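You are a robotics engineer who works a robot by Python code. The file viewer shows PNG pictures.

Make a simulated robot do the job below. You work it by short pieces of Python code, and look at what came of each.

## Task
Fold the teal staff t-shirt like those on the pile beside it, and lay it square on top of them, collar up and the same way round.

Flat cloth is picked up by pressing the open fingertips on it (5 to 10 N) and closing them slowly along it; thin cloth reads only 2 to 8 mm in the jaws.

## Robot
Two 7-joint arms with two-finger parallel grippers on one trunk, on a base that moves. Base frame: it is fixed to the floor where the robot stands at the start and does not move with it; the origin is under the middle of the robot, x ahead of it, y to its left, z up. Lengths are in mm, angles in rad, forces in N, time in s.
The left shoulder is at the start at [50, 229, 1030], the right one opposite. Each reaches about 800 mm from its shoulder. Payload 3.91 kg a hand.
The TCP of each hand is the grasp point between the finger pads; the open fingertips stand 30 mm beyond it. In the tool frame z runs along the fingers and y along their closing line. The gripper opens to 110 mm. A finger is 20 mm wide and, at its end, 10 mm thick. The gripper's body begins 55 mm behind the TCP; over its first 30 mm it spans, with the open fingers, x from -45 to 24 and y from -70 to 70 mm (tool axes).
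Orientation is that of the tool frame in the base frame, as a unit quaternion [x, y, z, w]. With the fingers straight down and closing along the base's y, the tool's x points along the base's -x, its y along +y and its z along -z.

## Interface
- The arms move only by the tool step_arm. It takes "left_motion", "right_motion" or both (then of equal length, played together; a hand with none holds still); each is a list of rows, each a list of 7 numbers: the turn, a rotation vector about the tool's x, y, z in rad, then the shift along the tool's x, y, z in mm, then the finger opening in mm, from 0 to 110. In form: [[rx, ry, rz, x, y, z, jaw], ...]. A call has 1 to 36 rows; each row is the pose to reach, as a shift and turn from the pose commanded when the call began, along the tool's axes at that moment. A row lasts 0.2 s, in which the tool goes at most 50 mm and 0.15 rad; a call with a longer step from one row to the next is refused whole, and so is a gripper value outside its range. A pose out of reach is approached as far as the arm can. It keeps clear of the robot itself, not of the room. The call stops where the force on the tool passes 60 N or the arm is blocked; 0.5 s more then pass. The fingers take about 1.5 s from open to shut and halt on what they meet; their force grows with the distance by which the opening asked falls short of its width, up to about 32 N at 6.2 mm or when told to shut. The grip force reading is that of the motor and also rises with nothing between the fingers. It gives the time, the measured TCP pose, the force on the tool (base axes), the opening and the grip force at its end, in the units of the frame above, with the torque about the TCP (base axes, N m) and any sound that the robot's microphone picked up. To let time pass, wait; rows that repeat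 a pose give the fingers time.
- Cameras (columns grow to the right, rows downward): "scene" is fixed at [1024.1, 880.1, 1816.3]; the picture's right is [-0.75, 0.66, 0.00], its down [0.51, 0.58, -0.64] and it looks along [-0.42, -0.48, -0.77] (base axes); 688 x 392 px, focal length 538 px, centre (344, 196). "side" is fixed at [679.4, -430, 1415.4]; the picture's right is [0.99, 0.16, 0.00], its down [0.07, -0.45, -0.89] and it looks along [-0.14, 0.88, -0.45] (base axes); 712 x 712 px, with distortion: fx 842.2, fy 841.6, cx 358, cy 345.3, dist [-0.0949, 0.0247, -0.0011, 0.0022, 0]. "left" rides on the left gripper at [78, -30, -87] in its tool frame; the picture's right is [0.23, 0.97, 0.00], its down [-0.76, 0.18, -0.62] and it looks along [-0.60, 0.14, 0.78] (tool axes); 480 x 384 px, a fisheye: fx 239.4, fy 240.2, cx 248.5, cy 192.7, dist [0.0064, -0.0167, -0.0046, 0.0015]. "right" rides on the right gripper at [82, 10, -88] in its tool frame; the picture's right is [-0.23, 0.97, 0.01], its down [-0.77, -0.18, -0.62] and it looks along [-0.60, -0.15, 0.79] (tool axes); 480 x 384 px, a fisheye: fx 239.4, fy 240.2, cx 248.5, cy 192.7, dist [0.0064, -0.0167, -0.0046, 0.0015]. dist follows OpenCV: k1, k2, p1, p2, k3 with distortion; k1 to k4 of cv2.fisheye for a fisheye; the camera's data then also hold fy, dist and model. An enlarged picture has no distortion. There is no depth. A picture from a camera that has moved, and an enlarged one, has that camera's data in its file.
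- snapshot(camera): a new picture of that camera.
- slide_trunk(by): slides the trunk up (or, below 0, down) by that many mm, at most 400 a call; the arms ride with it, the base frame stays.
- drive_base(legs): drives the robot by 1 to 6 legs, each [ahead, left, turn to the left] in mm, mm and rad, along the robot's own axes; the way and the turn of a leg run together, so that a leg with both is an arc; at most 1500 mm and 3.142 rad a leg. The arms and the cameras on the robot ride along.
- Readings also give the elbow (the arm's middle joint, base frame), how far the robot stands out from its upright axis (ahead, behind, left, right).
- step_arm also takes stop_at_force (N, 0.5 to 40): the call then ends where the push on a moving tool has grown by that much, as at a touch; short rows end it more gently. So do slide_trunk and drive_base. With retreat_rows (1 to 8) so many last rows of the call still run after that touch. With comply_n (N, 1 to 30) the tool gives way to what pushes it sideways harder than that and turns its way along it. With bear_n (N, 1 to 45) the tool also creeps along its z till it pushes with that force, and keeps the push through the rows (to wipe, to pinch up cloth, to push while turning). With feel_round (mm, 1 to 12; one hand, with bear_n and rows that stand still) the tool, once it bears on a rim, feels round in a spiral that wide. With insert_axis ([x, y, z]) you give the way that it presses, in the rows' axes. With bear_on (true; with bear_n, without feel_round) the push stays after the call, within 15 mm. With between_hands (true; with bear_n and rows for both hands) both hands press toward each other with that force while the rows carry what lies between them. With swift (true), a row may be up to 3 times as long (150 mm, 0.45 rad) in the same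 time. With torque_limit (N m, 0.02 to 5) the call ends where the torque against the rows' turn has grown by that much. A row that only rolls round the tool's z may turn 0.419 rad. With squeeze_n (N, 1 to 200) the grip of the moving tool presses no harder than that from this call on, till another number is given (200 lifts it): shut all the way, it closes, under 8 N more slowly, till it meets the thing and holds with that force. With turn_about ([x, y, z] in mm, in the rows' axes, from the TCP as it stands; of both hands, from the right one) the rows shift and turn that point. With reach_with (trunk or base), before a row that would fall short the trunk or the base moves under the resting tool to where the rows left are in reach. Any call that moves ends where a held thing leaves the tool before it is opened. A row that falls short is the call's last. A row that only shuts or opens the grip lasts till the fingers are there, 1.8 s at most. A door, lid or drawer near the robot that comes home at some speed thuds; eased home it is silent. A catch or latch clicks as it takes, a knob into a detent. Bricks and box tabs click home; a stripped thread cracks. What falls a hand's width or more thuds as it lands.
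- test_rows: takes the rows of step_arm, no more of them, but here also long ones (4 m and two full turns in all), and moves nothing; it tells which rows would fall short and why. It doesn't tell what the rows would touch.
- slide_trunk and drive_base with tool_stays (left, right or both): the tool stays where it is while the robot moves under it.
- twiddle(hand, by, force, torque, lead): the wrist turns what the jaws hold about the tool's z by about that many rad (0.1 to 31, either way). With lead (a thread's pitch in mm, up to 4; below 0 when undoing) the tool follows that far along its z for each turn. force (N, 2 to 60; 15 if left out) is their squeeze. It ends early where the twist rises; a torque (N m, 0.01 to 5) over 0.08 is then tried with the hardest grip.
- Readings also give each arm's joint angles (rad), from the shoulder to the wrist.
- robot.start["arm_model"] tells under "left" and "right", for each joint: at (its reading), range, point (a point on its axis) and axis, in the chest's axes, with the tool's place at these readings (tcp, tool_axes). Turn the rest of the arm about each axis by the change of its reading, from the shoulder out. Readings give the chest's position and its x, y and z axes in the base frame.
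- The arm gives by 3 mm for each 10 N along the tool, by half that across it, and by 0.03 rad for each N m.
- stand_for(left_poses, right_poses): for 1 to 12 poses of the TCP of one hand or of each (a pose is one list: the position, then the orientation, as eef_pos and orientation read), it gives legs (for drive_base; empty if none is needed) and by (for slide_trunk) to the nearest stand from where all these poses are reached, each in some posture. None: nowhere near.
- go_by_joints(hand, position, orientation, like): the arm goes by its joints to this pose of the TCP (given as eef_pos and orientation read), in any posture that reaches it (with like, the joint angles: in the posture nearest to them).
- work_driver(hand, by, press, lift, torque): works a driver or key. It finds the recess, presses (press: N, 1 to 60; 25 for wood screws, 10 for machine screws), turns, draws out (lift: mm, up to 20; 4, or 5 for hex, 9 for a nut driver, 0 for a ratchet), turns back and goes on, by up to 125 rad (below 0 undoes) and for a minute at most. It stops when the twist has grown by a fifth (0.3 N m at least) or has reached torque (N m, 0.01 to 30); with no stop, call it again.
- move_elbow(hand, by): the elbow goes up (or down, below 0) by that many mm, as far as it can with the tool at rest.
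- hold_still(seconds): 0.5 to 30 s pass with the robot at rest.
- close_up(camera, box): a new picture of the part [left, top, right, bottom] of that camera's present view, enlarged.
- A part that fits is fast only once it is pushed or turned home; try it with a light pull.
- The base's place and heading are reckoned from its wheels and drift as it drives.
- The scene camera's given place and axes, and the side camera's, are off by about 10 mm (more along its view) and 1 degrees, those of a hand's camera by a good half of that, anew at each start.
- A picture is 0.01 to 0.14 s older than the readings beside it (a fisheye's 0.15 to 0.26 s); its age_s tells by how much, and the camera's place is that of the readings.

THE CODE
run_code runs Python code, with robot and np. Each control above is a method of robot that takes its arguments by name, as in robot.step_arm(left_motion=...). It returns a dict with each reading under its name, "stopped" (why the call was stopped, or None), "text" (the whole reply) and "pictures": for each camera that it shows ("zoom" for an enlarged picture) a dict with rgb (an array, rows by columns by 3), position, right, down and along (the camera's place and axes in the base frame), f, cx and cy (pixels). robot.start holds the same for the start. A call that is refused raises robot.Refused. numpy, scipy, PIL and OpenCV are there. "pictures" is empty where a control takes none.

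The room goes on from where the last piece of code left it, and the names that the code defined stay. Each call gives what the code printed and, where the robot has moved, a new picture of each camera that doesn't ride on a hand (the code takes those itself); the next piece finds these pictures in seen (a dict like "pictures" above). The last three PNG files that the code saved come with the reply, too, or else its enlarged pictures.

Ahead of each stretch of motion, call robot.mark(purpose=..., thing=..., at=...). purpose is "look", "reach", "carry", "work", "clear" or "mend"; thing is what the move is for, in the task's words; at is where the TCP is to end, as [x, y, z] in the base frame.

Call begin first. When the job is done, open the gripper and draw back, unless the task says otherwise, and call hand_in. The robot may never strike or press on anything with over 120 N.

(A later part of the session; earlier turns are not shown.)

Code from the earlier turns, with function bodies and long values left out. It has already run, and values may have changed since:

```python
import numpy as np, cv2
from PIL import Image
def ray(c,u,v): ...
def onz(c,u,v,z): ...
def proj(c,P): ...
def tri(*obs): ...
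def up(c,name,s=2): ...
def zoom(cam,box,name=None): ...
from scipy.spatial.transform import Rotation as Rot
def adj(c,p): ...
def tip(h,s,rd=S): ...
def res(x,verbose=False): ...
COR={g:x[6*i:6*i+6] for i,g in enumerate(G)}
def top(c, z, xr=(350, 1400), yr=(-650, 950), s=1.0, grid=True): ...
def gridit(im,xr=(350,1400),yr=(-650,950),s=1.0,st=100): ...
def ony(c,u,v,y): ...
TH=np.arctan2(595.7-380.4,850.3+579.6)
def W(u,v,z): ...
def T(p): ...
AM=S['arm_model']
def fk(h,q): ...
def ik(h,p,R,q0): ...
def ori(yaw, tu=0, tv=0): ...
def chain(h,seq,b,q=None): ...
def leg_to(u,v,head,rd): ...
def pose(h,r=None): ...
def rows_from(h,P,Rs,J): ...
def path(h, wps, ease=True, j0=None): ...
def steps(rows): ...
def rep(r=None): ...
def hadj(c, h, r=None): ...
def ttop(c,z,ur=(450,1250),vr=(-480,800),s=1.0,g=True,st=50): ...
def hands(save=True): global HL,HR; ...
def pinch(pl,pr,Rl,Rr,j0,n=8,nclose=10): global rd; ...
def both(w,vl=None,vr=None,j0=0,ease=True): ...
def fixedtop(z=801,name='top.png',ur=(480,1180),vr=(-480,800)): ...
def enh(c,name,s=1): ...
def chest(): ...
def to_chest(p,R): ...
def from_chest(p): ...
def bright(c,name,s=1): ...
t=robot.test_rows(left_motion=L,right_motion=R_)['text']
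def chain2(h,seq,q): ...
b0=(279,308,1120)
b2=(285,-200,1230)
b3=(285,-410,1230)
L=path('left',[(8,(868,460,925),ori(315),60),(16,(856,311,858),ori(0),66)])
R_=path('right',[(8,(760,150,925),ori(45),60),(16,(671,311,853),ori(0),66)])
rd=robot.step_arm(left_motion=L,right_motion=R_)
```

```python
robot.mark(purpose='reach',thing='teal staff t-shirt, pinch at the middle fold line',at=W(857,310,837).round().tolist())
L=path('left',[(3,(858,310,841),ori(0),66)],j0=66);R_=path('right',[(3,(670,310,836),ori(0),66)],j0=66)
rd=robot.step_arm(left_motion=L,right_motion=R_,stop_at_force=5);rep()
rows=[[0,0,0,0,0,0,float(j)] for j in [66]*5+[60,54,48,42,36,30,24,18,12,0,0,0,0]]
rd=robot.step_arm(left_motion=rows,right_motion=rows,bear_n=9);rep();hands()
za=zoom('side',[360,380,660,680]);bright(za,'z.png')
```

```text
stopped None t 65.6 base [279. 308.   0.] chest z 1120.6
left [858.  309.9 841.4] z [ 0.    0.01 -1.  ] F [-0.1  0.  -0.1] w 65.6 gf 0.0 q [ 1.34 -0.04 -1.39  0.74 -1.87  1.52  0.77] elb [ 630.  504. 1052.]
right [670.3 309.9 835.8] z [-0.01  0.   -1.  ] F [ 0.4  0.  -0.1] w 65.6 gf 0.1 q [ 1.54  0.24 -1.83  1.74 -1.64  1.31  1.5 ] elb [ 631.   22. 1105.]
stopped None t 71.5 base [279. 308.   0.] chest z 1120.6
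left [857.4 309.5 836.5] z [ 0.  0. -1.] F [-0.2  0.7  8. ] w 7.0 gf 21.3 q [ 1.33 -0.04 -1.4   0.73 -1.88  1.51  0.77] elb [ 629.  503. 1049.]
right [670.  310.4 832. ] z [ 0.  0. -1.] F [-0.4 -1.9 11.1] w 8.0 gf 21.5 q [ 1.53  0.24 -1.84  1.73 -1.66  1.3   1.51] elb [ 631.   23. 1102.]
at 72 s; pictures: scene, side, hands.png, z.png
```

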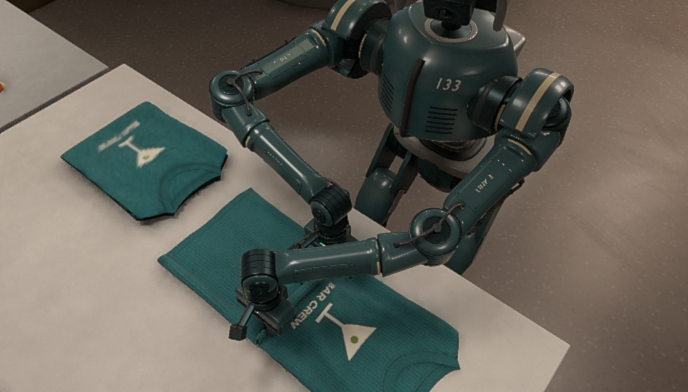

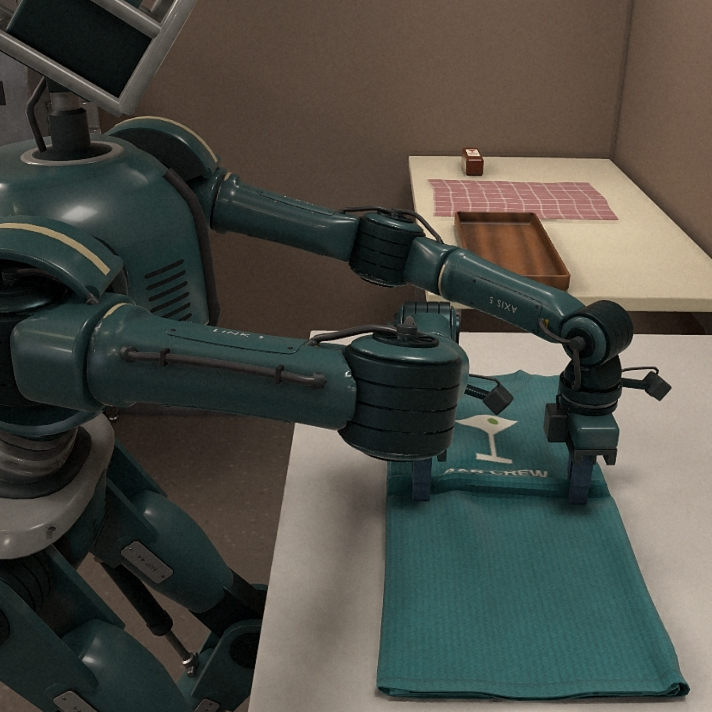

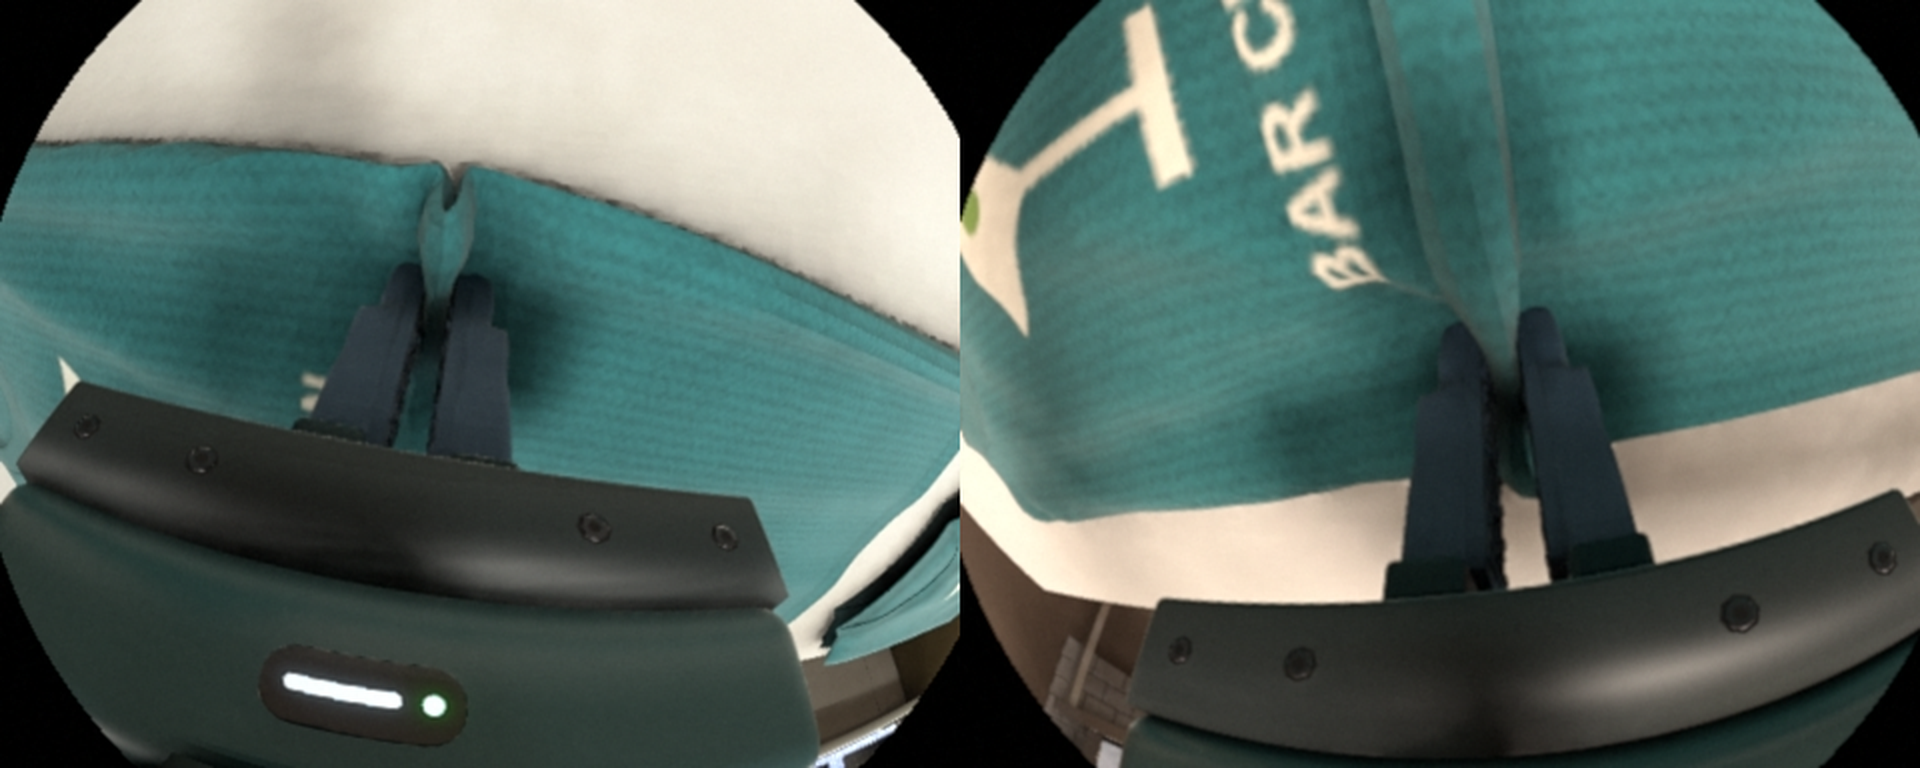

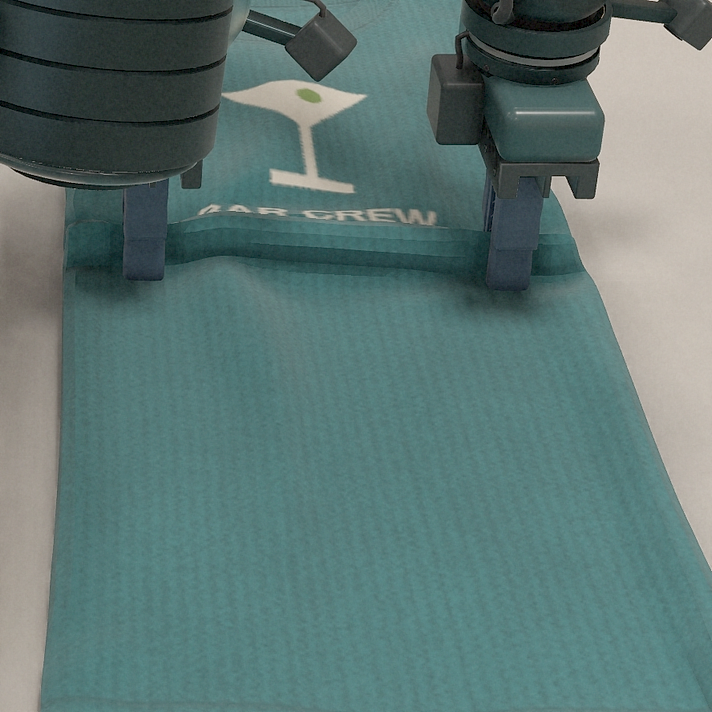

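```python
DU=188;DZL=4.5
def two(w,j0=0,ease=True):
    # w: row, u of the near hand, v, z, lean to +v, jaw
    return (path('left',[(n,(u+DU,v-0.5,z+DZL),ori(0,0,t),j) for n,u,v,z,t,j in w],ease,j0),path('right',[(n,(u,v,z),ori(0,0,t),j) for n,u,v,z,t,j in w],ease,j0))
L,R_=two([(2,670,311,842,0,0),(6,668,338,893,1,0),(13,652,420,1000,5,0),(19,626,478,1085,9,0)])
t=robot.test_rows(left_motion=L,right_motion=R_)['text'];print(steps(L),t)
robot.mark(purpose='work',thing='teal staff t-shirt, fold in half',at=W(814,478,1220).round().tolist())
if 'every row' in t:
    rd=robot.step_arm(left_motion=L,right_motion=R_);rep();hands()
```

```text
(np.float64(23.2), np.float64(0.015)) every row is in reach
stopped None t 75.8 base [279. 308.   0.] chest z 1119.4
left [ 815.8  478.5 1084.6] z [-0.01  0.15 -0.99] F [-0.1 -0.4 -0.5] w 6.7 gf 20.2 q [ 1.93  0.44 -1.67  1.24 -1.38  1.84  0.79] elb [ 600.  651. 1220.]
right [ 626.5  476.7 1080.7] z [-0.01  0.15 -0.99] F [ 0.5 -0.3 -1.1] w 7.7 gf 20.3 q [ 1.89 -0.18 -1.41  1.37 -1.28  1.57  1.58] elb [ 612.  152. 1216.]
at 76 s; pictures: scene, side, hands.png
```

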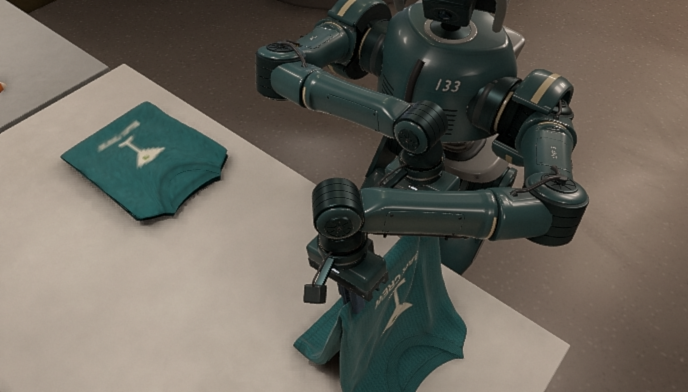

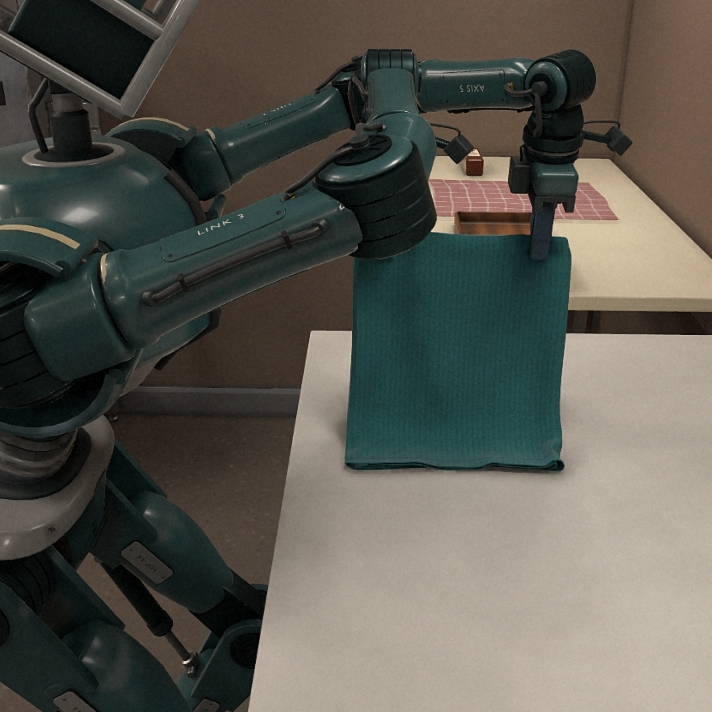

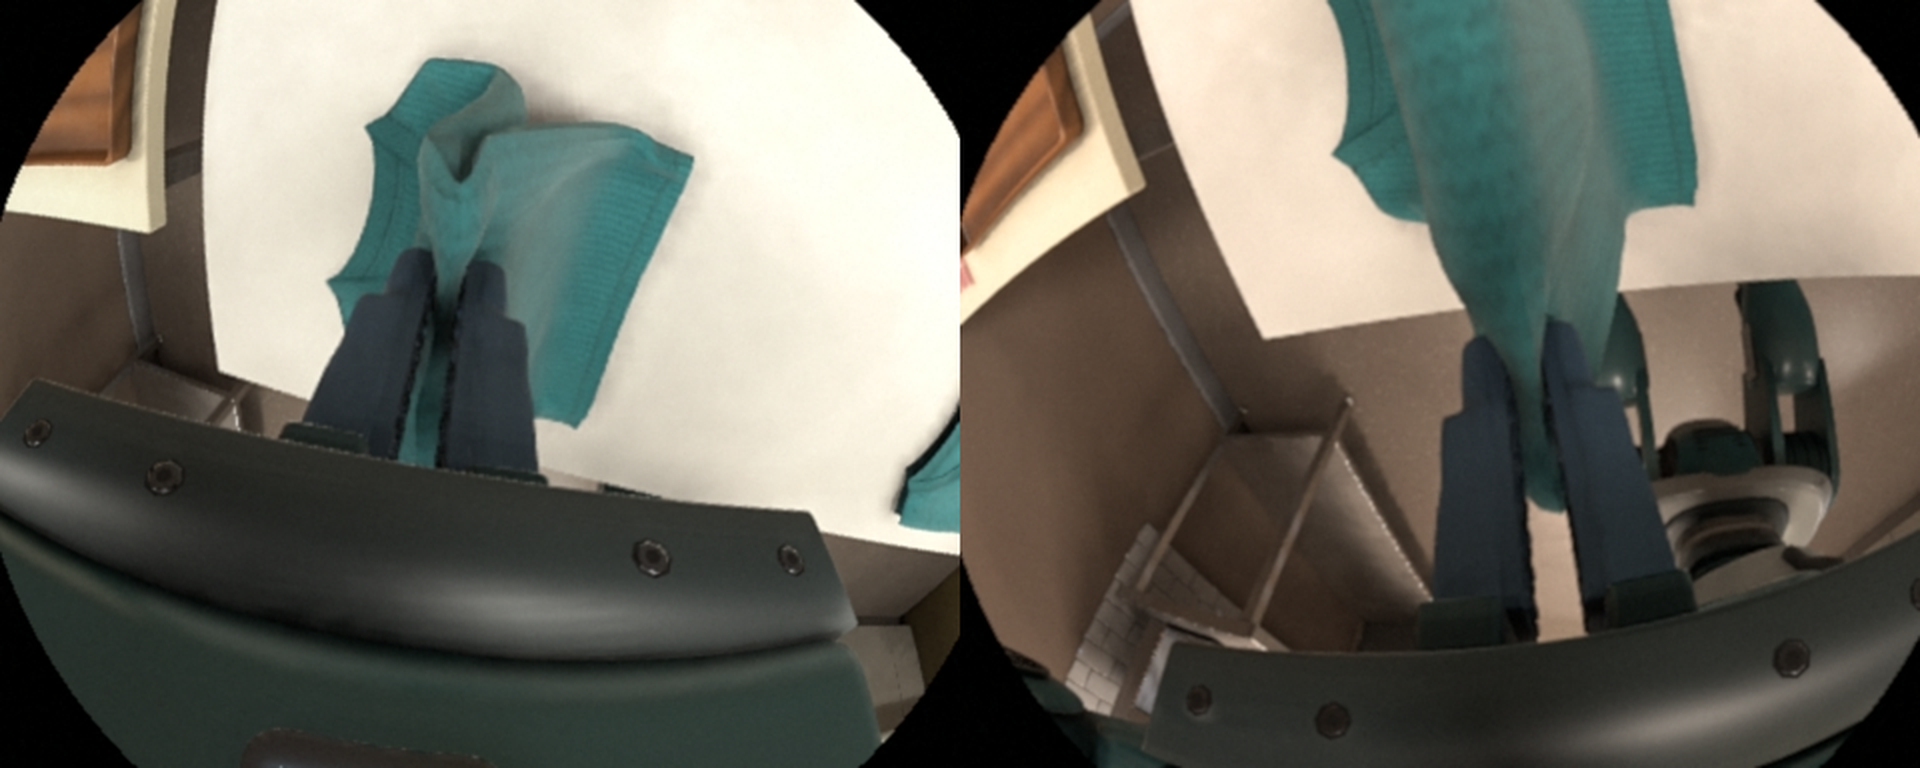

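```python
robot.mark(purpose='carry',thing='teal staff t-shirt',at=W(814,478,1220).round().tolist())
rd=robot.slide_trunk(by=135);rep();hands()
za=zoom('side',[300,80,660,440]);bright(za,'z.png')
```

```text
stopped None t 78.3 base [279. 308.   0.] chest z 1255.5
left [ 815.8  478.1 1218.9] z [-0.01  0.15 -0.99] F [-0.1 -0.3 -0.6] w 6.7 gf 21.0 q [ 1.93  0.44 -1.67  1.25 -1.38  1.84  0.8 ] elb [ 601.  651. 1355.]
right [ 626.8  477.1 1215.3] z [-0.01  0.16 -0.99] F [ 0.7  0.3 -0.7] w 7.7 gf 19.5 q [ 1.88 -0.18 -1.42  1.37 -1.28  1.57  1.58] elb [ 612.  151. 1352.]
at 79 s; pictures: scene, side, hands.png, z.png
```

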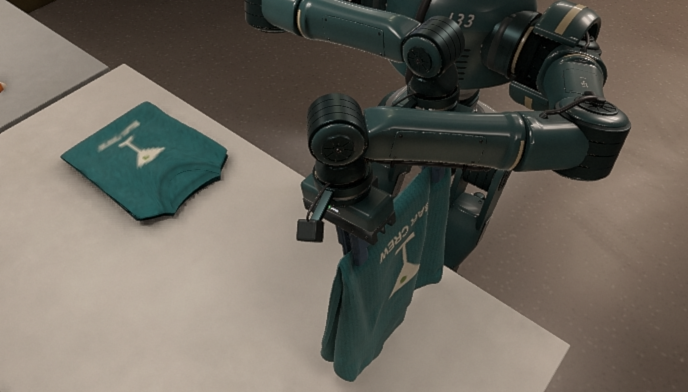

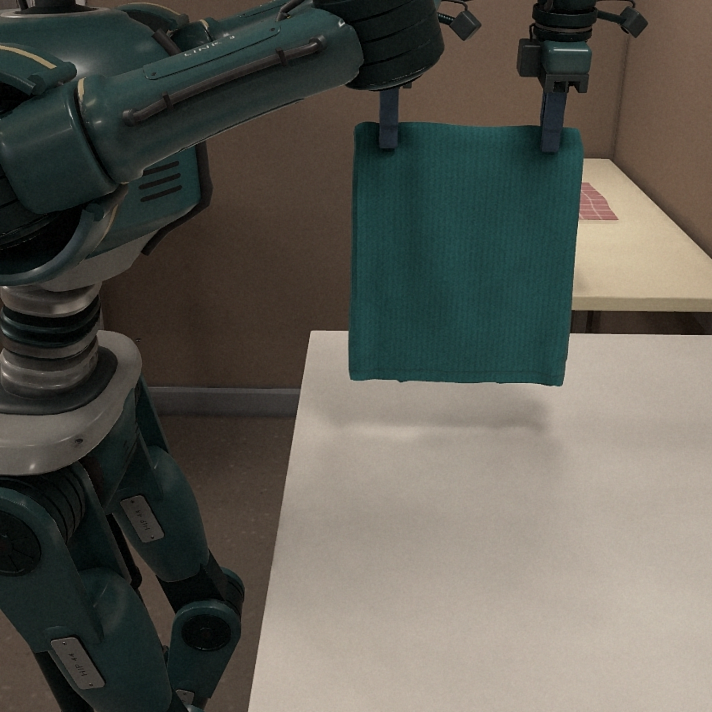

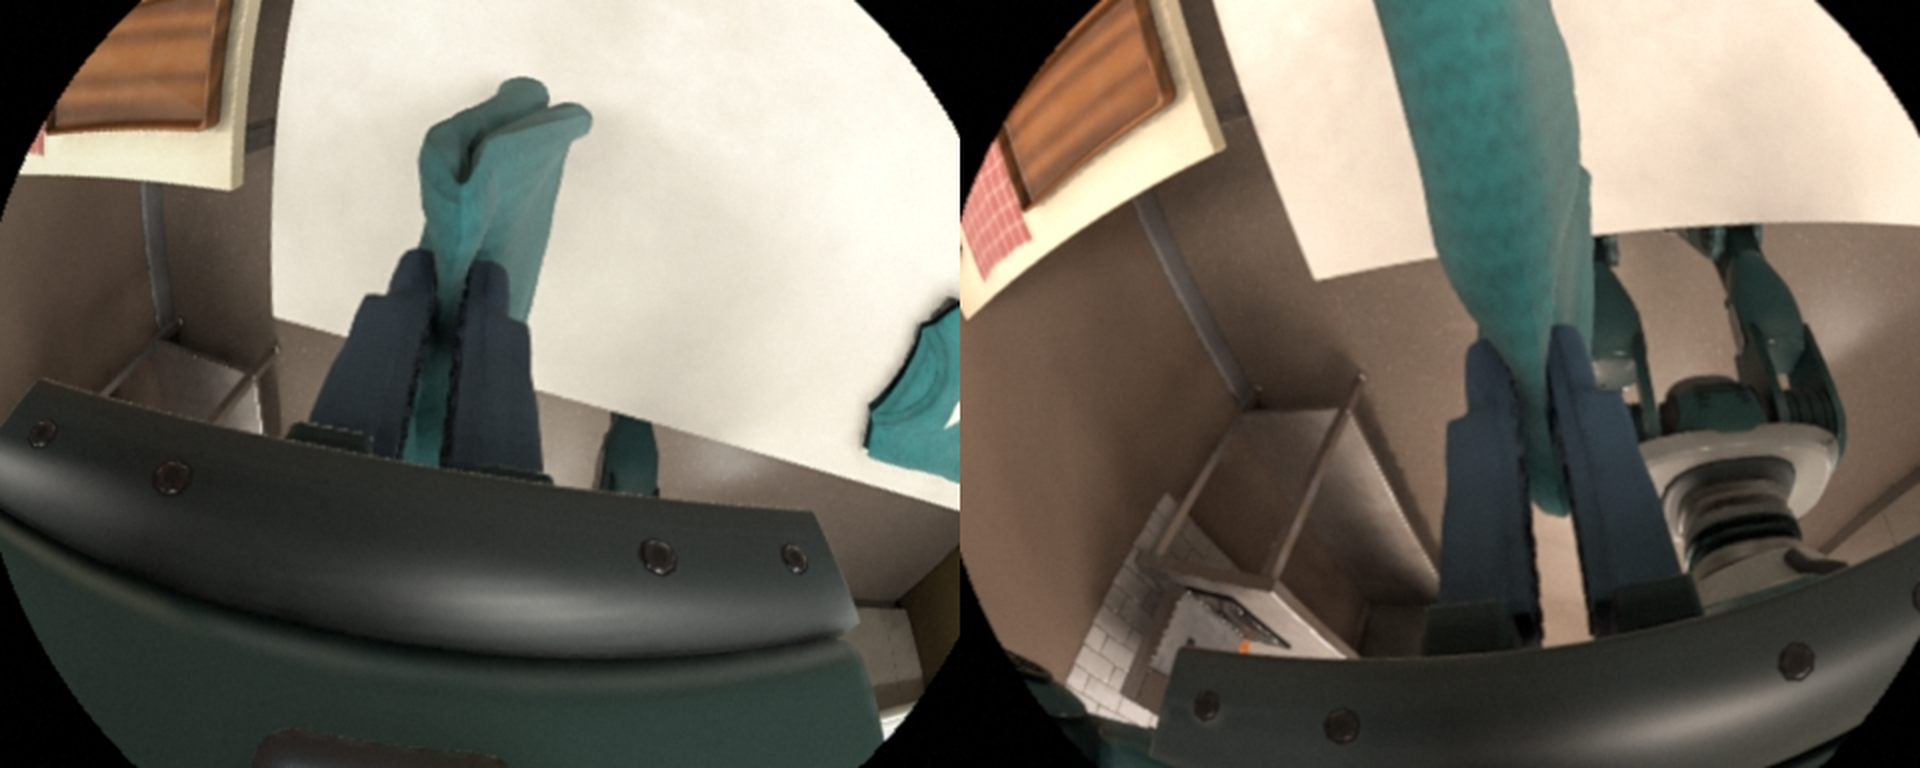

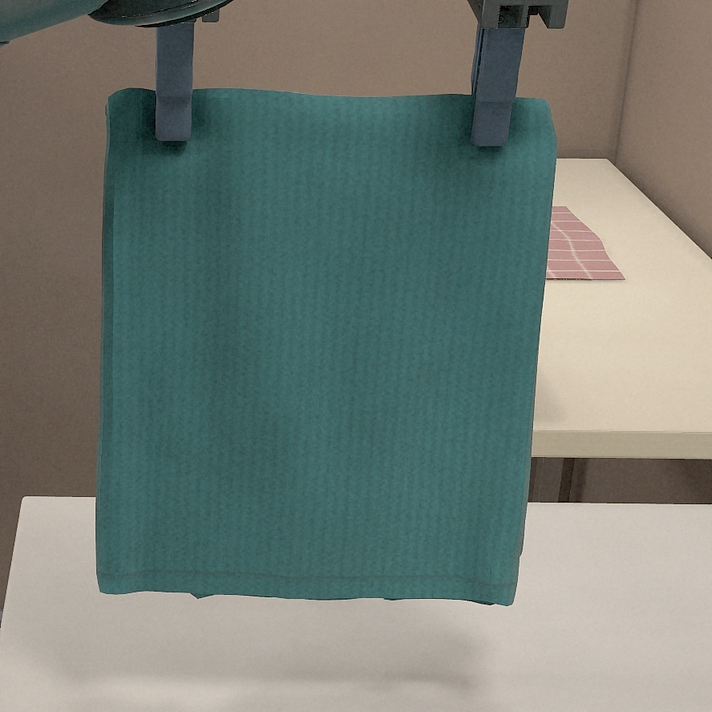

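```python
def onv(c,u,v,vv):
    o,d=ray(c,u,v);o,d=T(o),T(d);return (o+d*(vv-o[1])/d[1]).round(1)
c=adj(za,COR['sd'])
for n,p,vv in [('hemN',(100,592),462),('hemF',(513,603),462),('colN',(198,598),490),('topN',(107,100),478),('topF',(553,110),478),('tipR',(174,141),472),('tipL',(490,146),472)]:print(n,onv(c,*p,vv))
robot.mark(purpose='carry',thing='teal staff t-shirt',at=W(818,-22,1219).round().tolist())
lg=leg_to(283,-192,TH,rd);print(lg)
rd=robot.drive_base(legs=[lg]);rep();print(rd['robot x, y, heading']);hands()
```

```text
hemN [580.9 462.  876.8]
hemF [864.2 462.  870.6]
colN [649.3 490.  857.4]
topN [ 586.7  478.  1207.5]
topF [ 856.7  478.  1202.1]
tipR [ 627.6  472.  1184.2]
tipL [ 819.6  472.  1181.6]
[5.042264101474926, -499.6296488999102, 0.00544732874922238]
stopped None t 84.1 base [ 279. -198.    0.] chest z 1255.7
left [ 817.6  -29.9 1218.9] z [-0.01  0.15 -0.99] F [-0.2 -0.3 -0.4] w 6.7 gf 21.1 q [ 1.93  0.44 -1.67  1.25 -1.39  1.84  0.8 ] elb [ 603.  143. 1355.]
right [ 628.7  -30.9 1215.7] z [-0.01  0.15 -0.99] F [ 0.2 -0.  -0.8] w 7.7 gf 19.7 q [ 1.88 -0.18 -1.41  1.37 -1.28  1.57  1.58] elb [ 614. -356. 1352.]
[305.3, -153.8, 0.139]
at 84 s; pictures: scene, side, hands.png
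```

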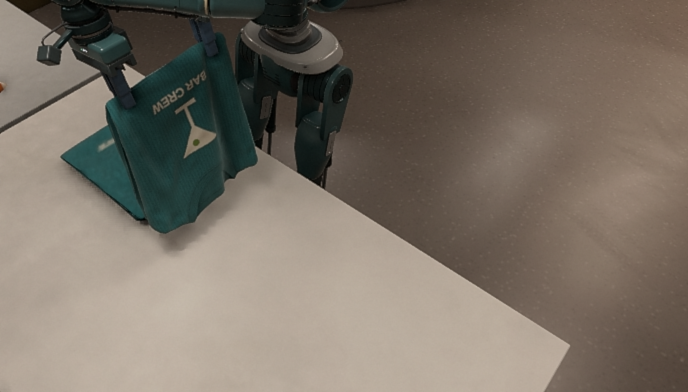

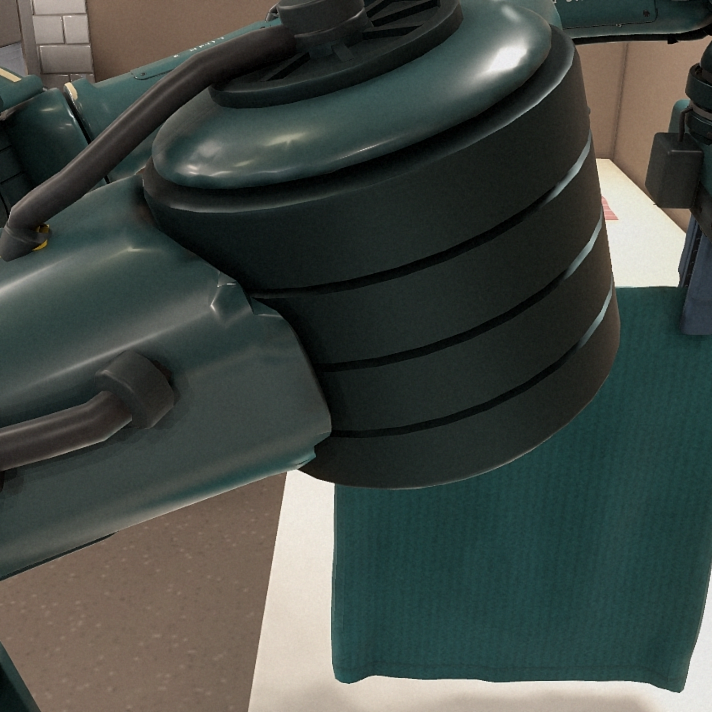

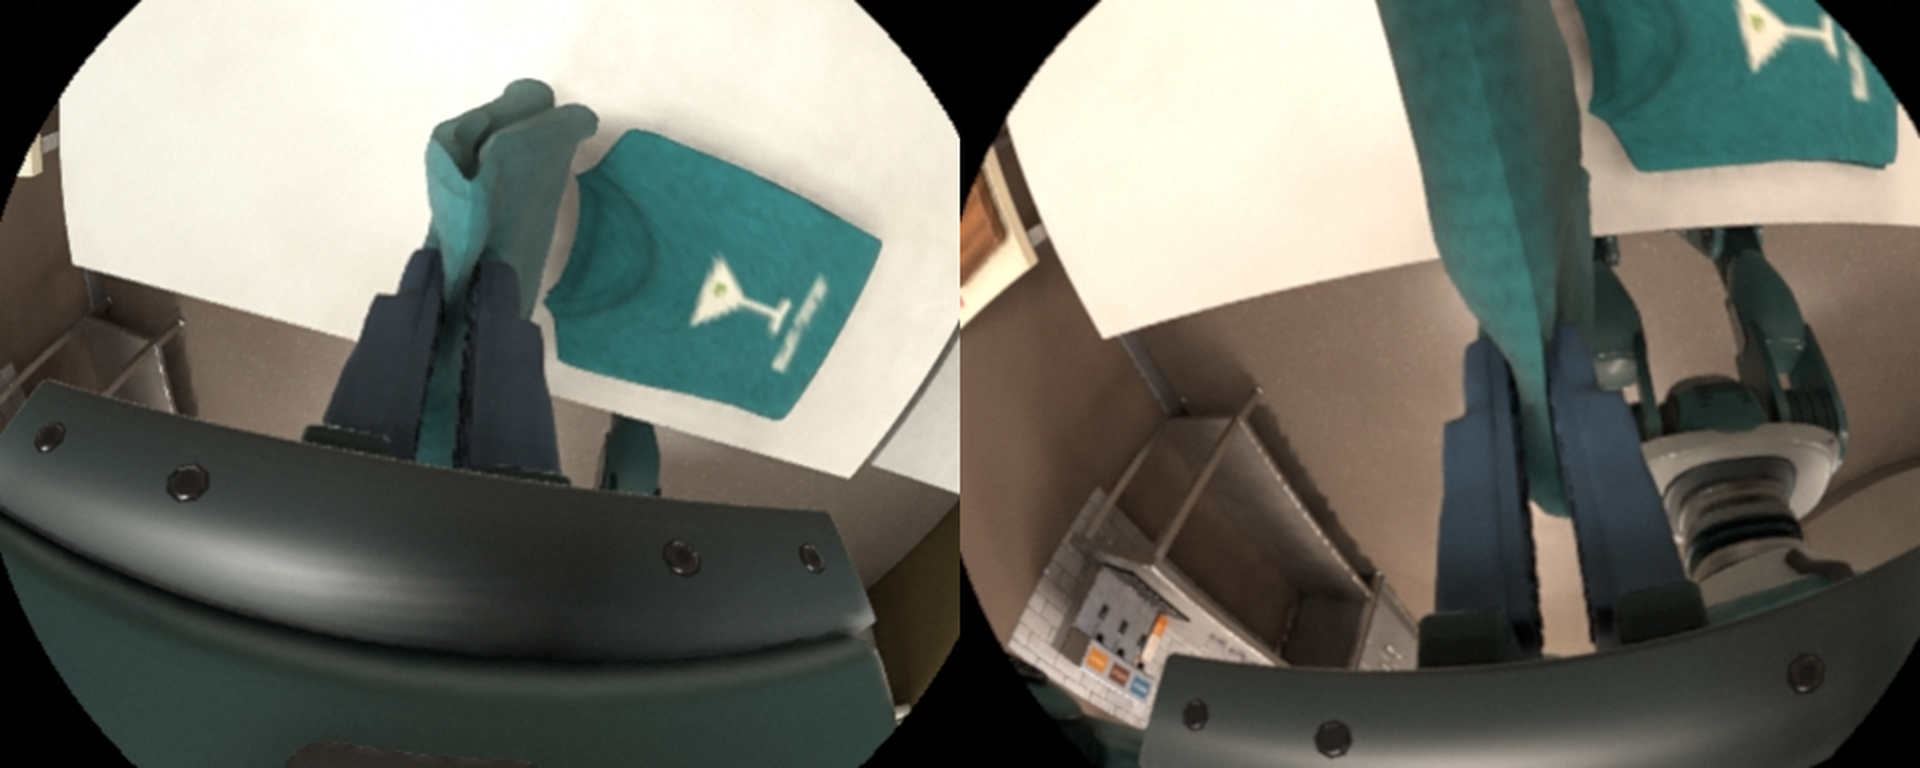

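```python
A=ttop(hadj(HL,'left'),830,(480,940),(-500,60),1.6,st=20);B=ttop(hadj(HR,'right'),830,(480,940),(-500,60),1.6,st=20)
Image.fromarray(np.hstack([A,B])).save('t.png')
zb=zoom('scene',[80,10,280,240]);cb=adj(zb,COR['sc']);im=(255*(zb['rgb']/255.)**0.65).astype(np.uint8);im=cv2.resize(im,None,fx=2,fy=2,interpolation=cv2.INTER_CUBIC)
for h in('left','right'):
    R=Rot.from_quat(rd[h+'_orientation']).as_matrix()
    for sx in(-10,10):
        p=proj(cb,np.array(rd[h+'_eef_pos'])+R@np.array([sx,-(rd[h+'_grip_width']/2+10),30]))*2;cv2.circle(im,(int(p[0]),int(p[1])),3,(255,0,0),-1)
Image.fromarray(im).save('z2.png')
za=zoom('side',[560,200,712,352]);ca=adj(za,COR['sd']);im=(255*(za['rgb']/255.)**0.65).astype(np.uint8).copy()
R=Rot.from_quat(rd['left_orientation']).as_matrix()
for sx in(-10,10):
    p=proj(ca,np.array(rd['left_eef_pos'])+R@np.array([sx,(rd['left_grip_width']/2+10),30]));cv2.circle(im,(int(p[0]),int(p[1])),4,(255,0,0),-1);print(p)
Image.fromarray(im).save('z.png')
c=adj(seen['side'],COR['sd']);print(onv(c,338,682,-45),onv(c,683,692,-45))
```

```text
[552.7032511  596.76126899]
[696.62971968 598.54815599]
[584.3 -45.  872.2] [866.8 -45.  861.4]
at 86 s; pictures: t.png, z2.png, z.png
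```

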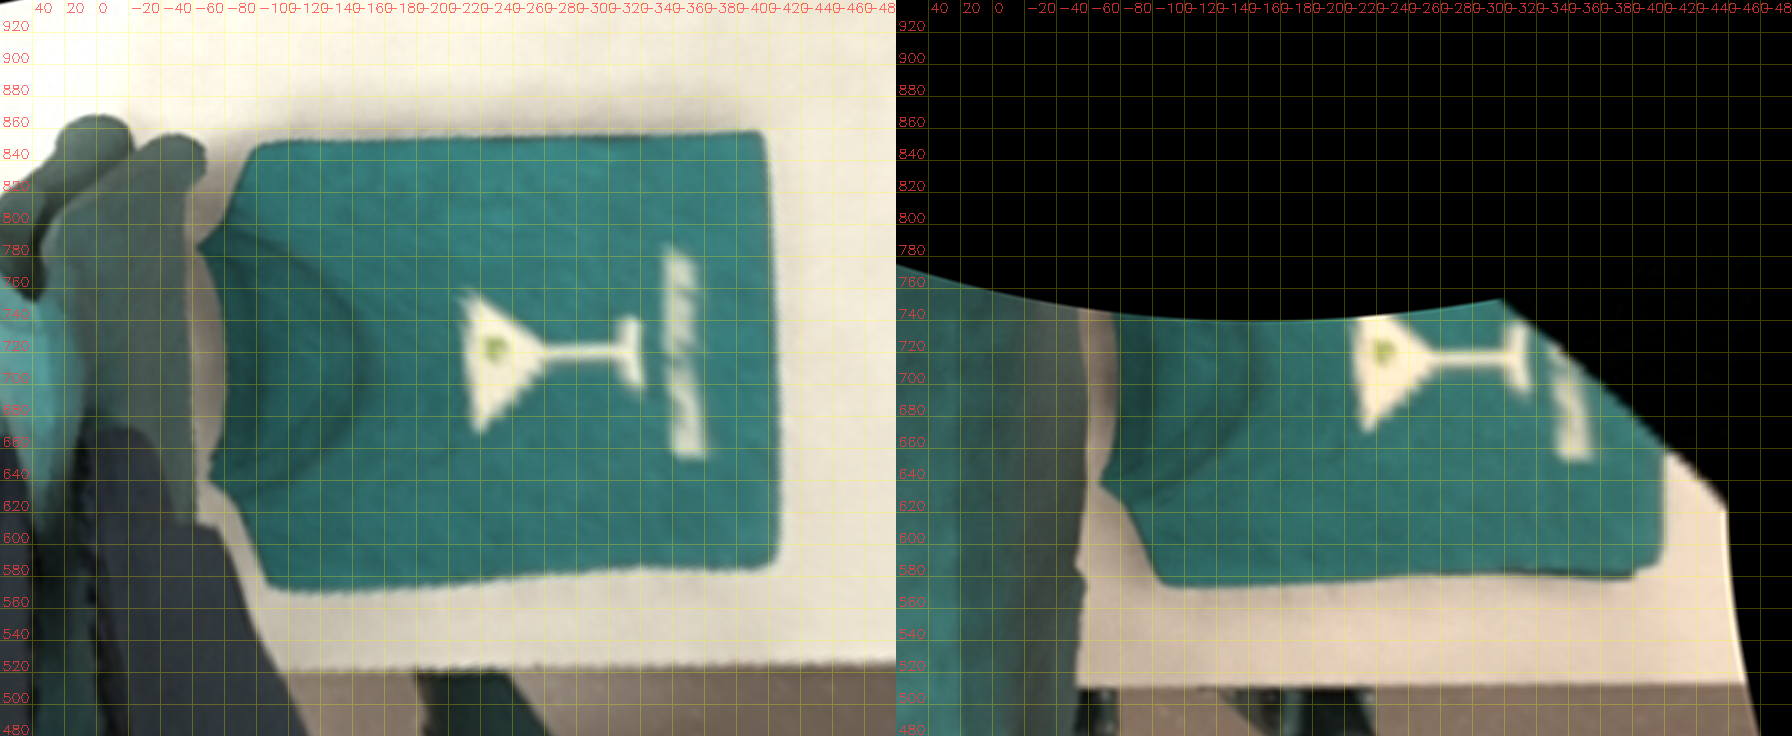

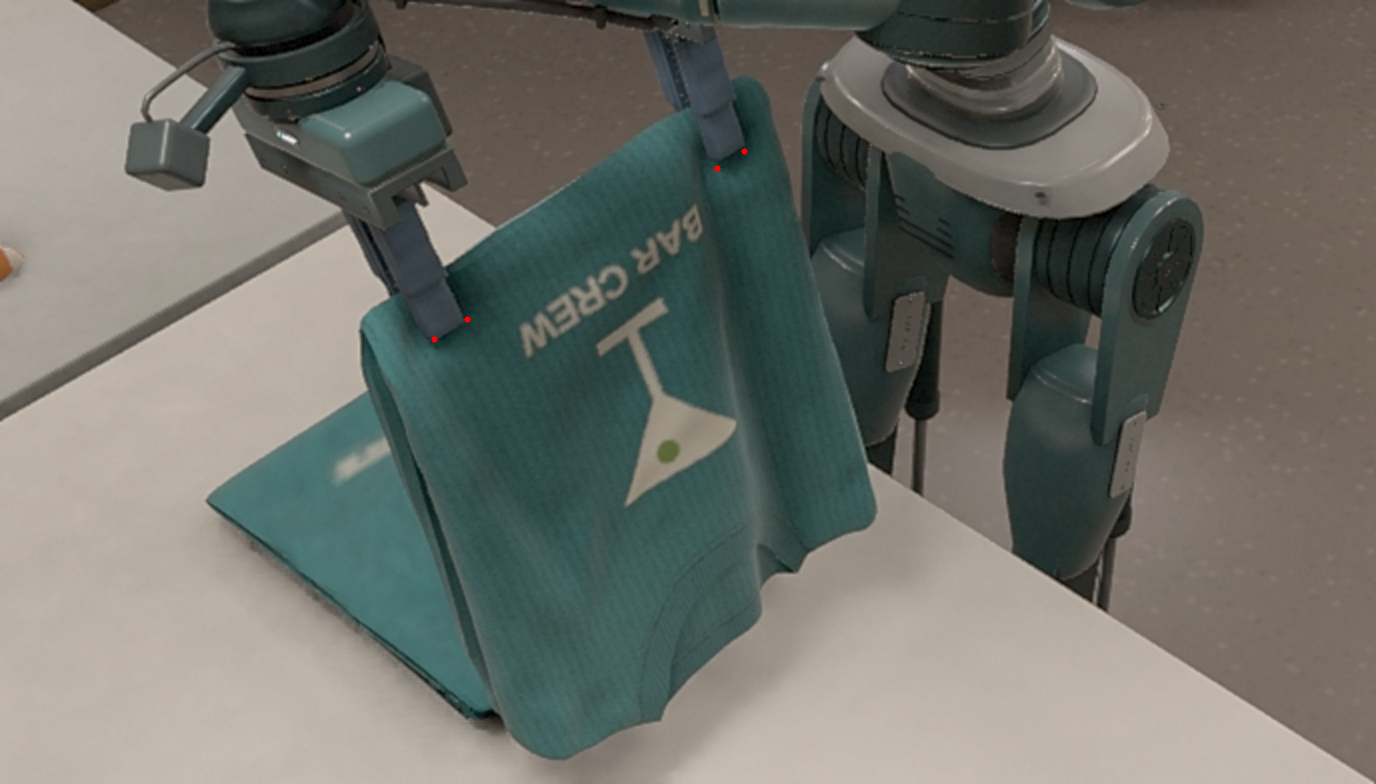

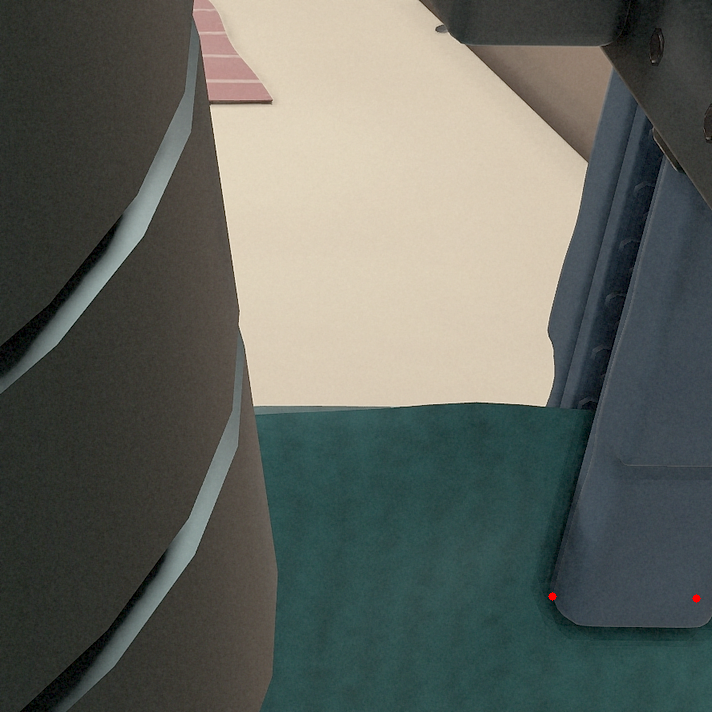

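```python
DU=188.5;DZL=3.5
def two(w,j0=0,ease=True):
    return (path('left',[(n,(u+DU,v+1.5,z+DZL),ori(0,0,t),j) for n,u,v,z,t,j in w],ease,j0),path('right',[(n,(u,v,z),ori(0,0,t),j) for n,u,v,z,t,j in w],ease,j0))
L,R_=two([(4,622,-62,1174,9,0),(11,622,-165,1088,10,0),(17,623,-255,1010,12,0)])
t=robot.test_rows(left_motion=L,right_motion=R_)['text'];print(steps(L),t)
robot.mark(purpose='carry',thing='teal staff t-shirt, lay it on the pile',at=W(813,-414,876).round().tolist())
if 'every row' in t:
    rd=robot.step_arm(left_motion=L,right_motion=R_);rep();hands()
    zb=zoom('scene',[50,60,290,260]);bright(zb,'z2.png',2)
```

```text
(np.float64(26.0), np.float64(0.008)) every row is in reach
stopped None t 89.4 base [ 279. -198.    0.] chest z 1255.6
left [ 811.4 -254.3 1014.2] z [ 0.    0.21 -0.98] F [ 0.3 -0.3  0.3] w 6.7 gf 20.7 q [ 1.56 -0.22 -1.8   0.76 -1.54  1.58  0.99] elb [ 628.  -58. 1246.]
right [ 623.4 -255.2 1009.5] z [ 0.    0.21 -0.98] F [ 0.   0.  -0.4] w 7.7 gf 19.9 q [ 1.52  0.6  -1.74  2.13 -1.7   1.22  1.53] elb [ 592. -590. 1240.]
at 90 s; pictures: scene, side, hands.png, z2.png
```

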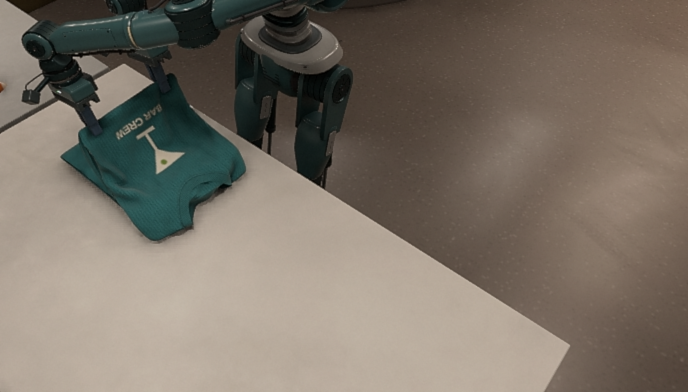

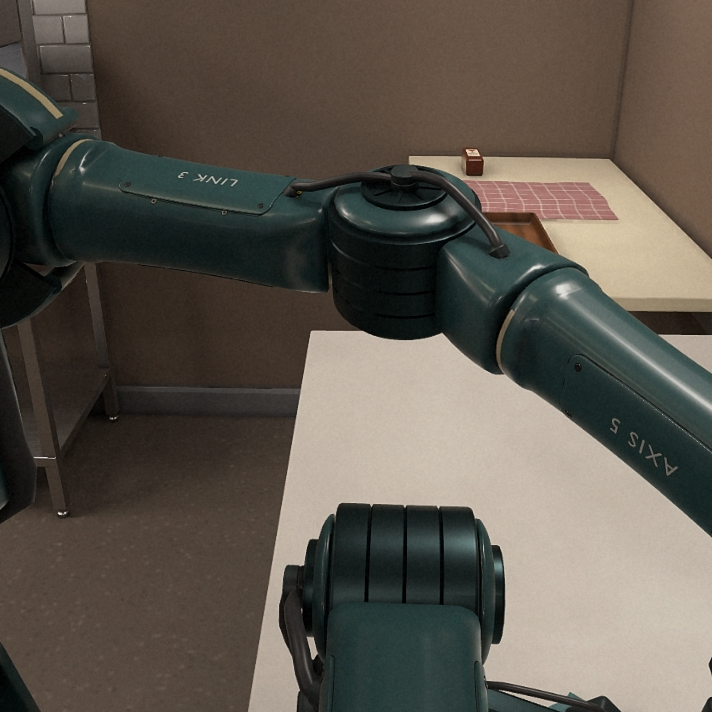

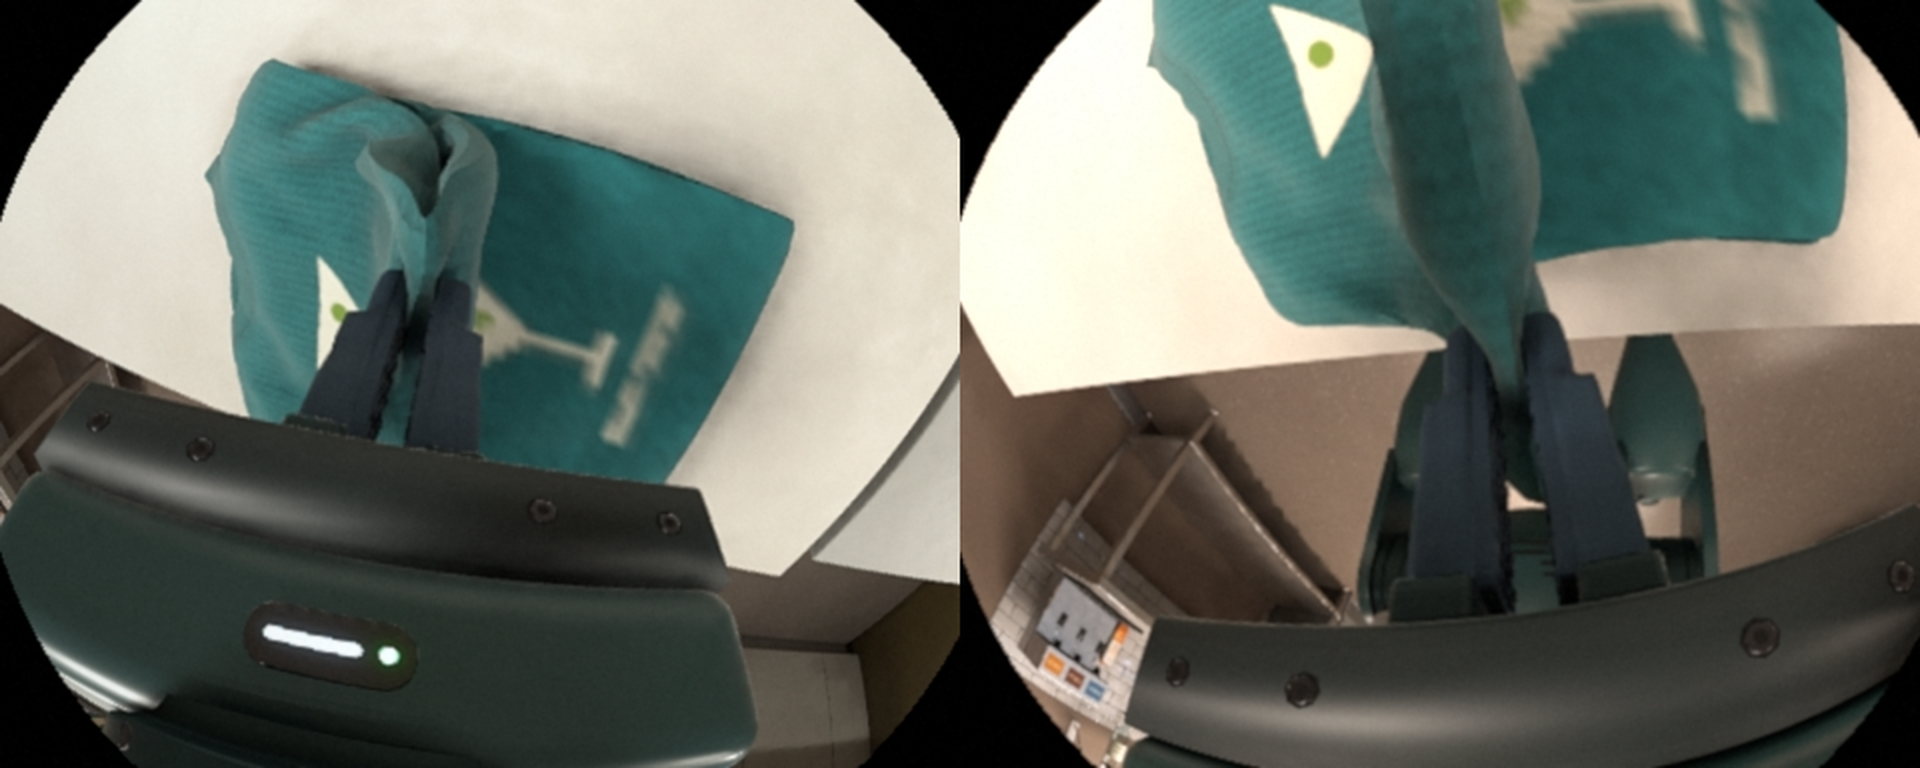

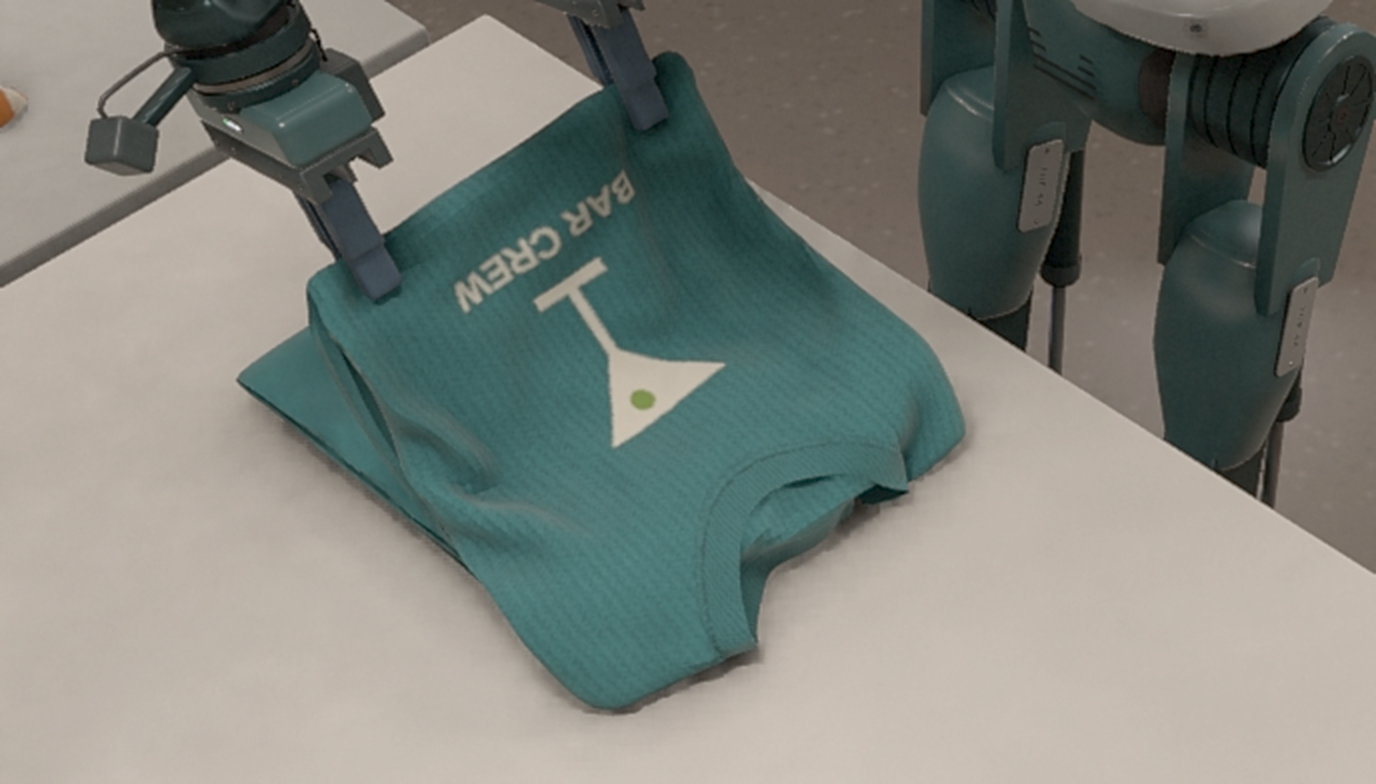

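```python
robot.mark(purpose='carry',thing='teal staff t-shirt, lay it on the pile',at=W(813,-414,876).round().tolist())
x_,y_,h_=rd['robot x, y, heading']
lg=leg_to(288,-448,h_,rd);print(lg)
rd=robot.drive_base(legs=[lg],tool_stays='both');rep();print(rd['robot x, y, heading']);hands()
A=ttop(hadj(HL,'left'),830,(520,920),(-500,20),1.6,st=20);B=ttop(hadj(HR,'right'),830,(520,920),(-500,20),1.6,st=20)
Image.fromarray(np.hstack([A,B])).save('t.png')
L,R_=two([(6,624,-335,958,14,0),(11,625,-395,900,17,0),(14,625,-414,876,18,0)])
print(steps(L),robot.test_rows(left_motion=L,right_motion=R_)['text'])
```

```text
[11.632486556124306, -250.2509554122613, 0.0]
stopped stopped in leg 1: the robot was blocked (the scanner: something stands in the base's way); the commanded pose is now the measured one t 97.8 base [ 285. -438.    0.] chest z 1259.8
left [ 811.1 -258.9 1013.3] z [-0.    0.21 -0.98] F [ 0.2 -0.1 -0.1] w 6.7 gf 20.5 q [ 1.63  0.51 -1.85  1.44 -1.61  1.5   0.95] elb [ 620.  -77. 1270.]
right [ 623.  -259.6 1009.7] z [ 0.    0.21 -0.98] F [ 0.1  0.2 -0.5] w 7.7 gf 19.7 q [ 1.46 -0.16 -1.68  1.52 -1.7   1.26  1.69] elb [ 637. -598. 1226.]
[347.4, -390.9, 0.14]
(np.float64(19.9), np.float64(0.012)) every row is in reach
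at 98 s; pictures: scene, side, hands.png, t.png
```

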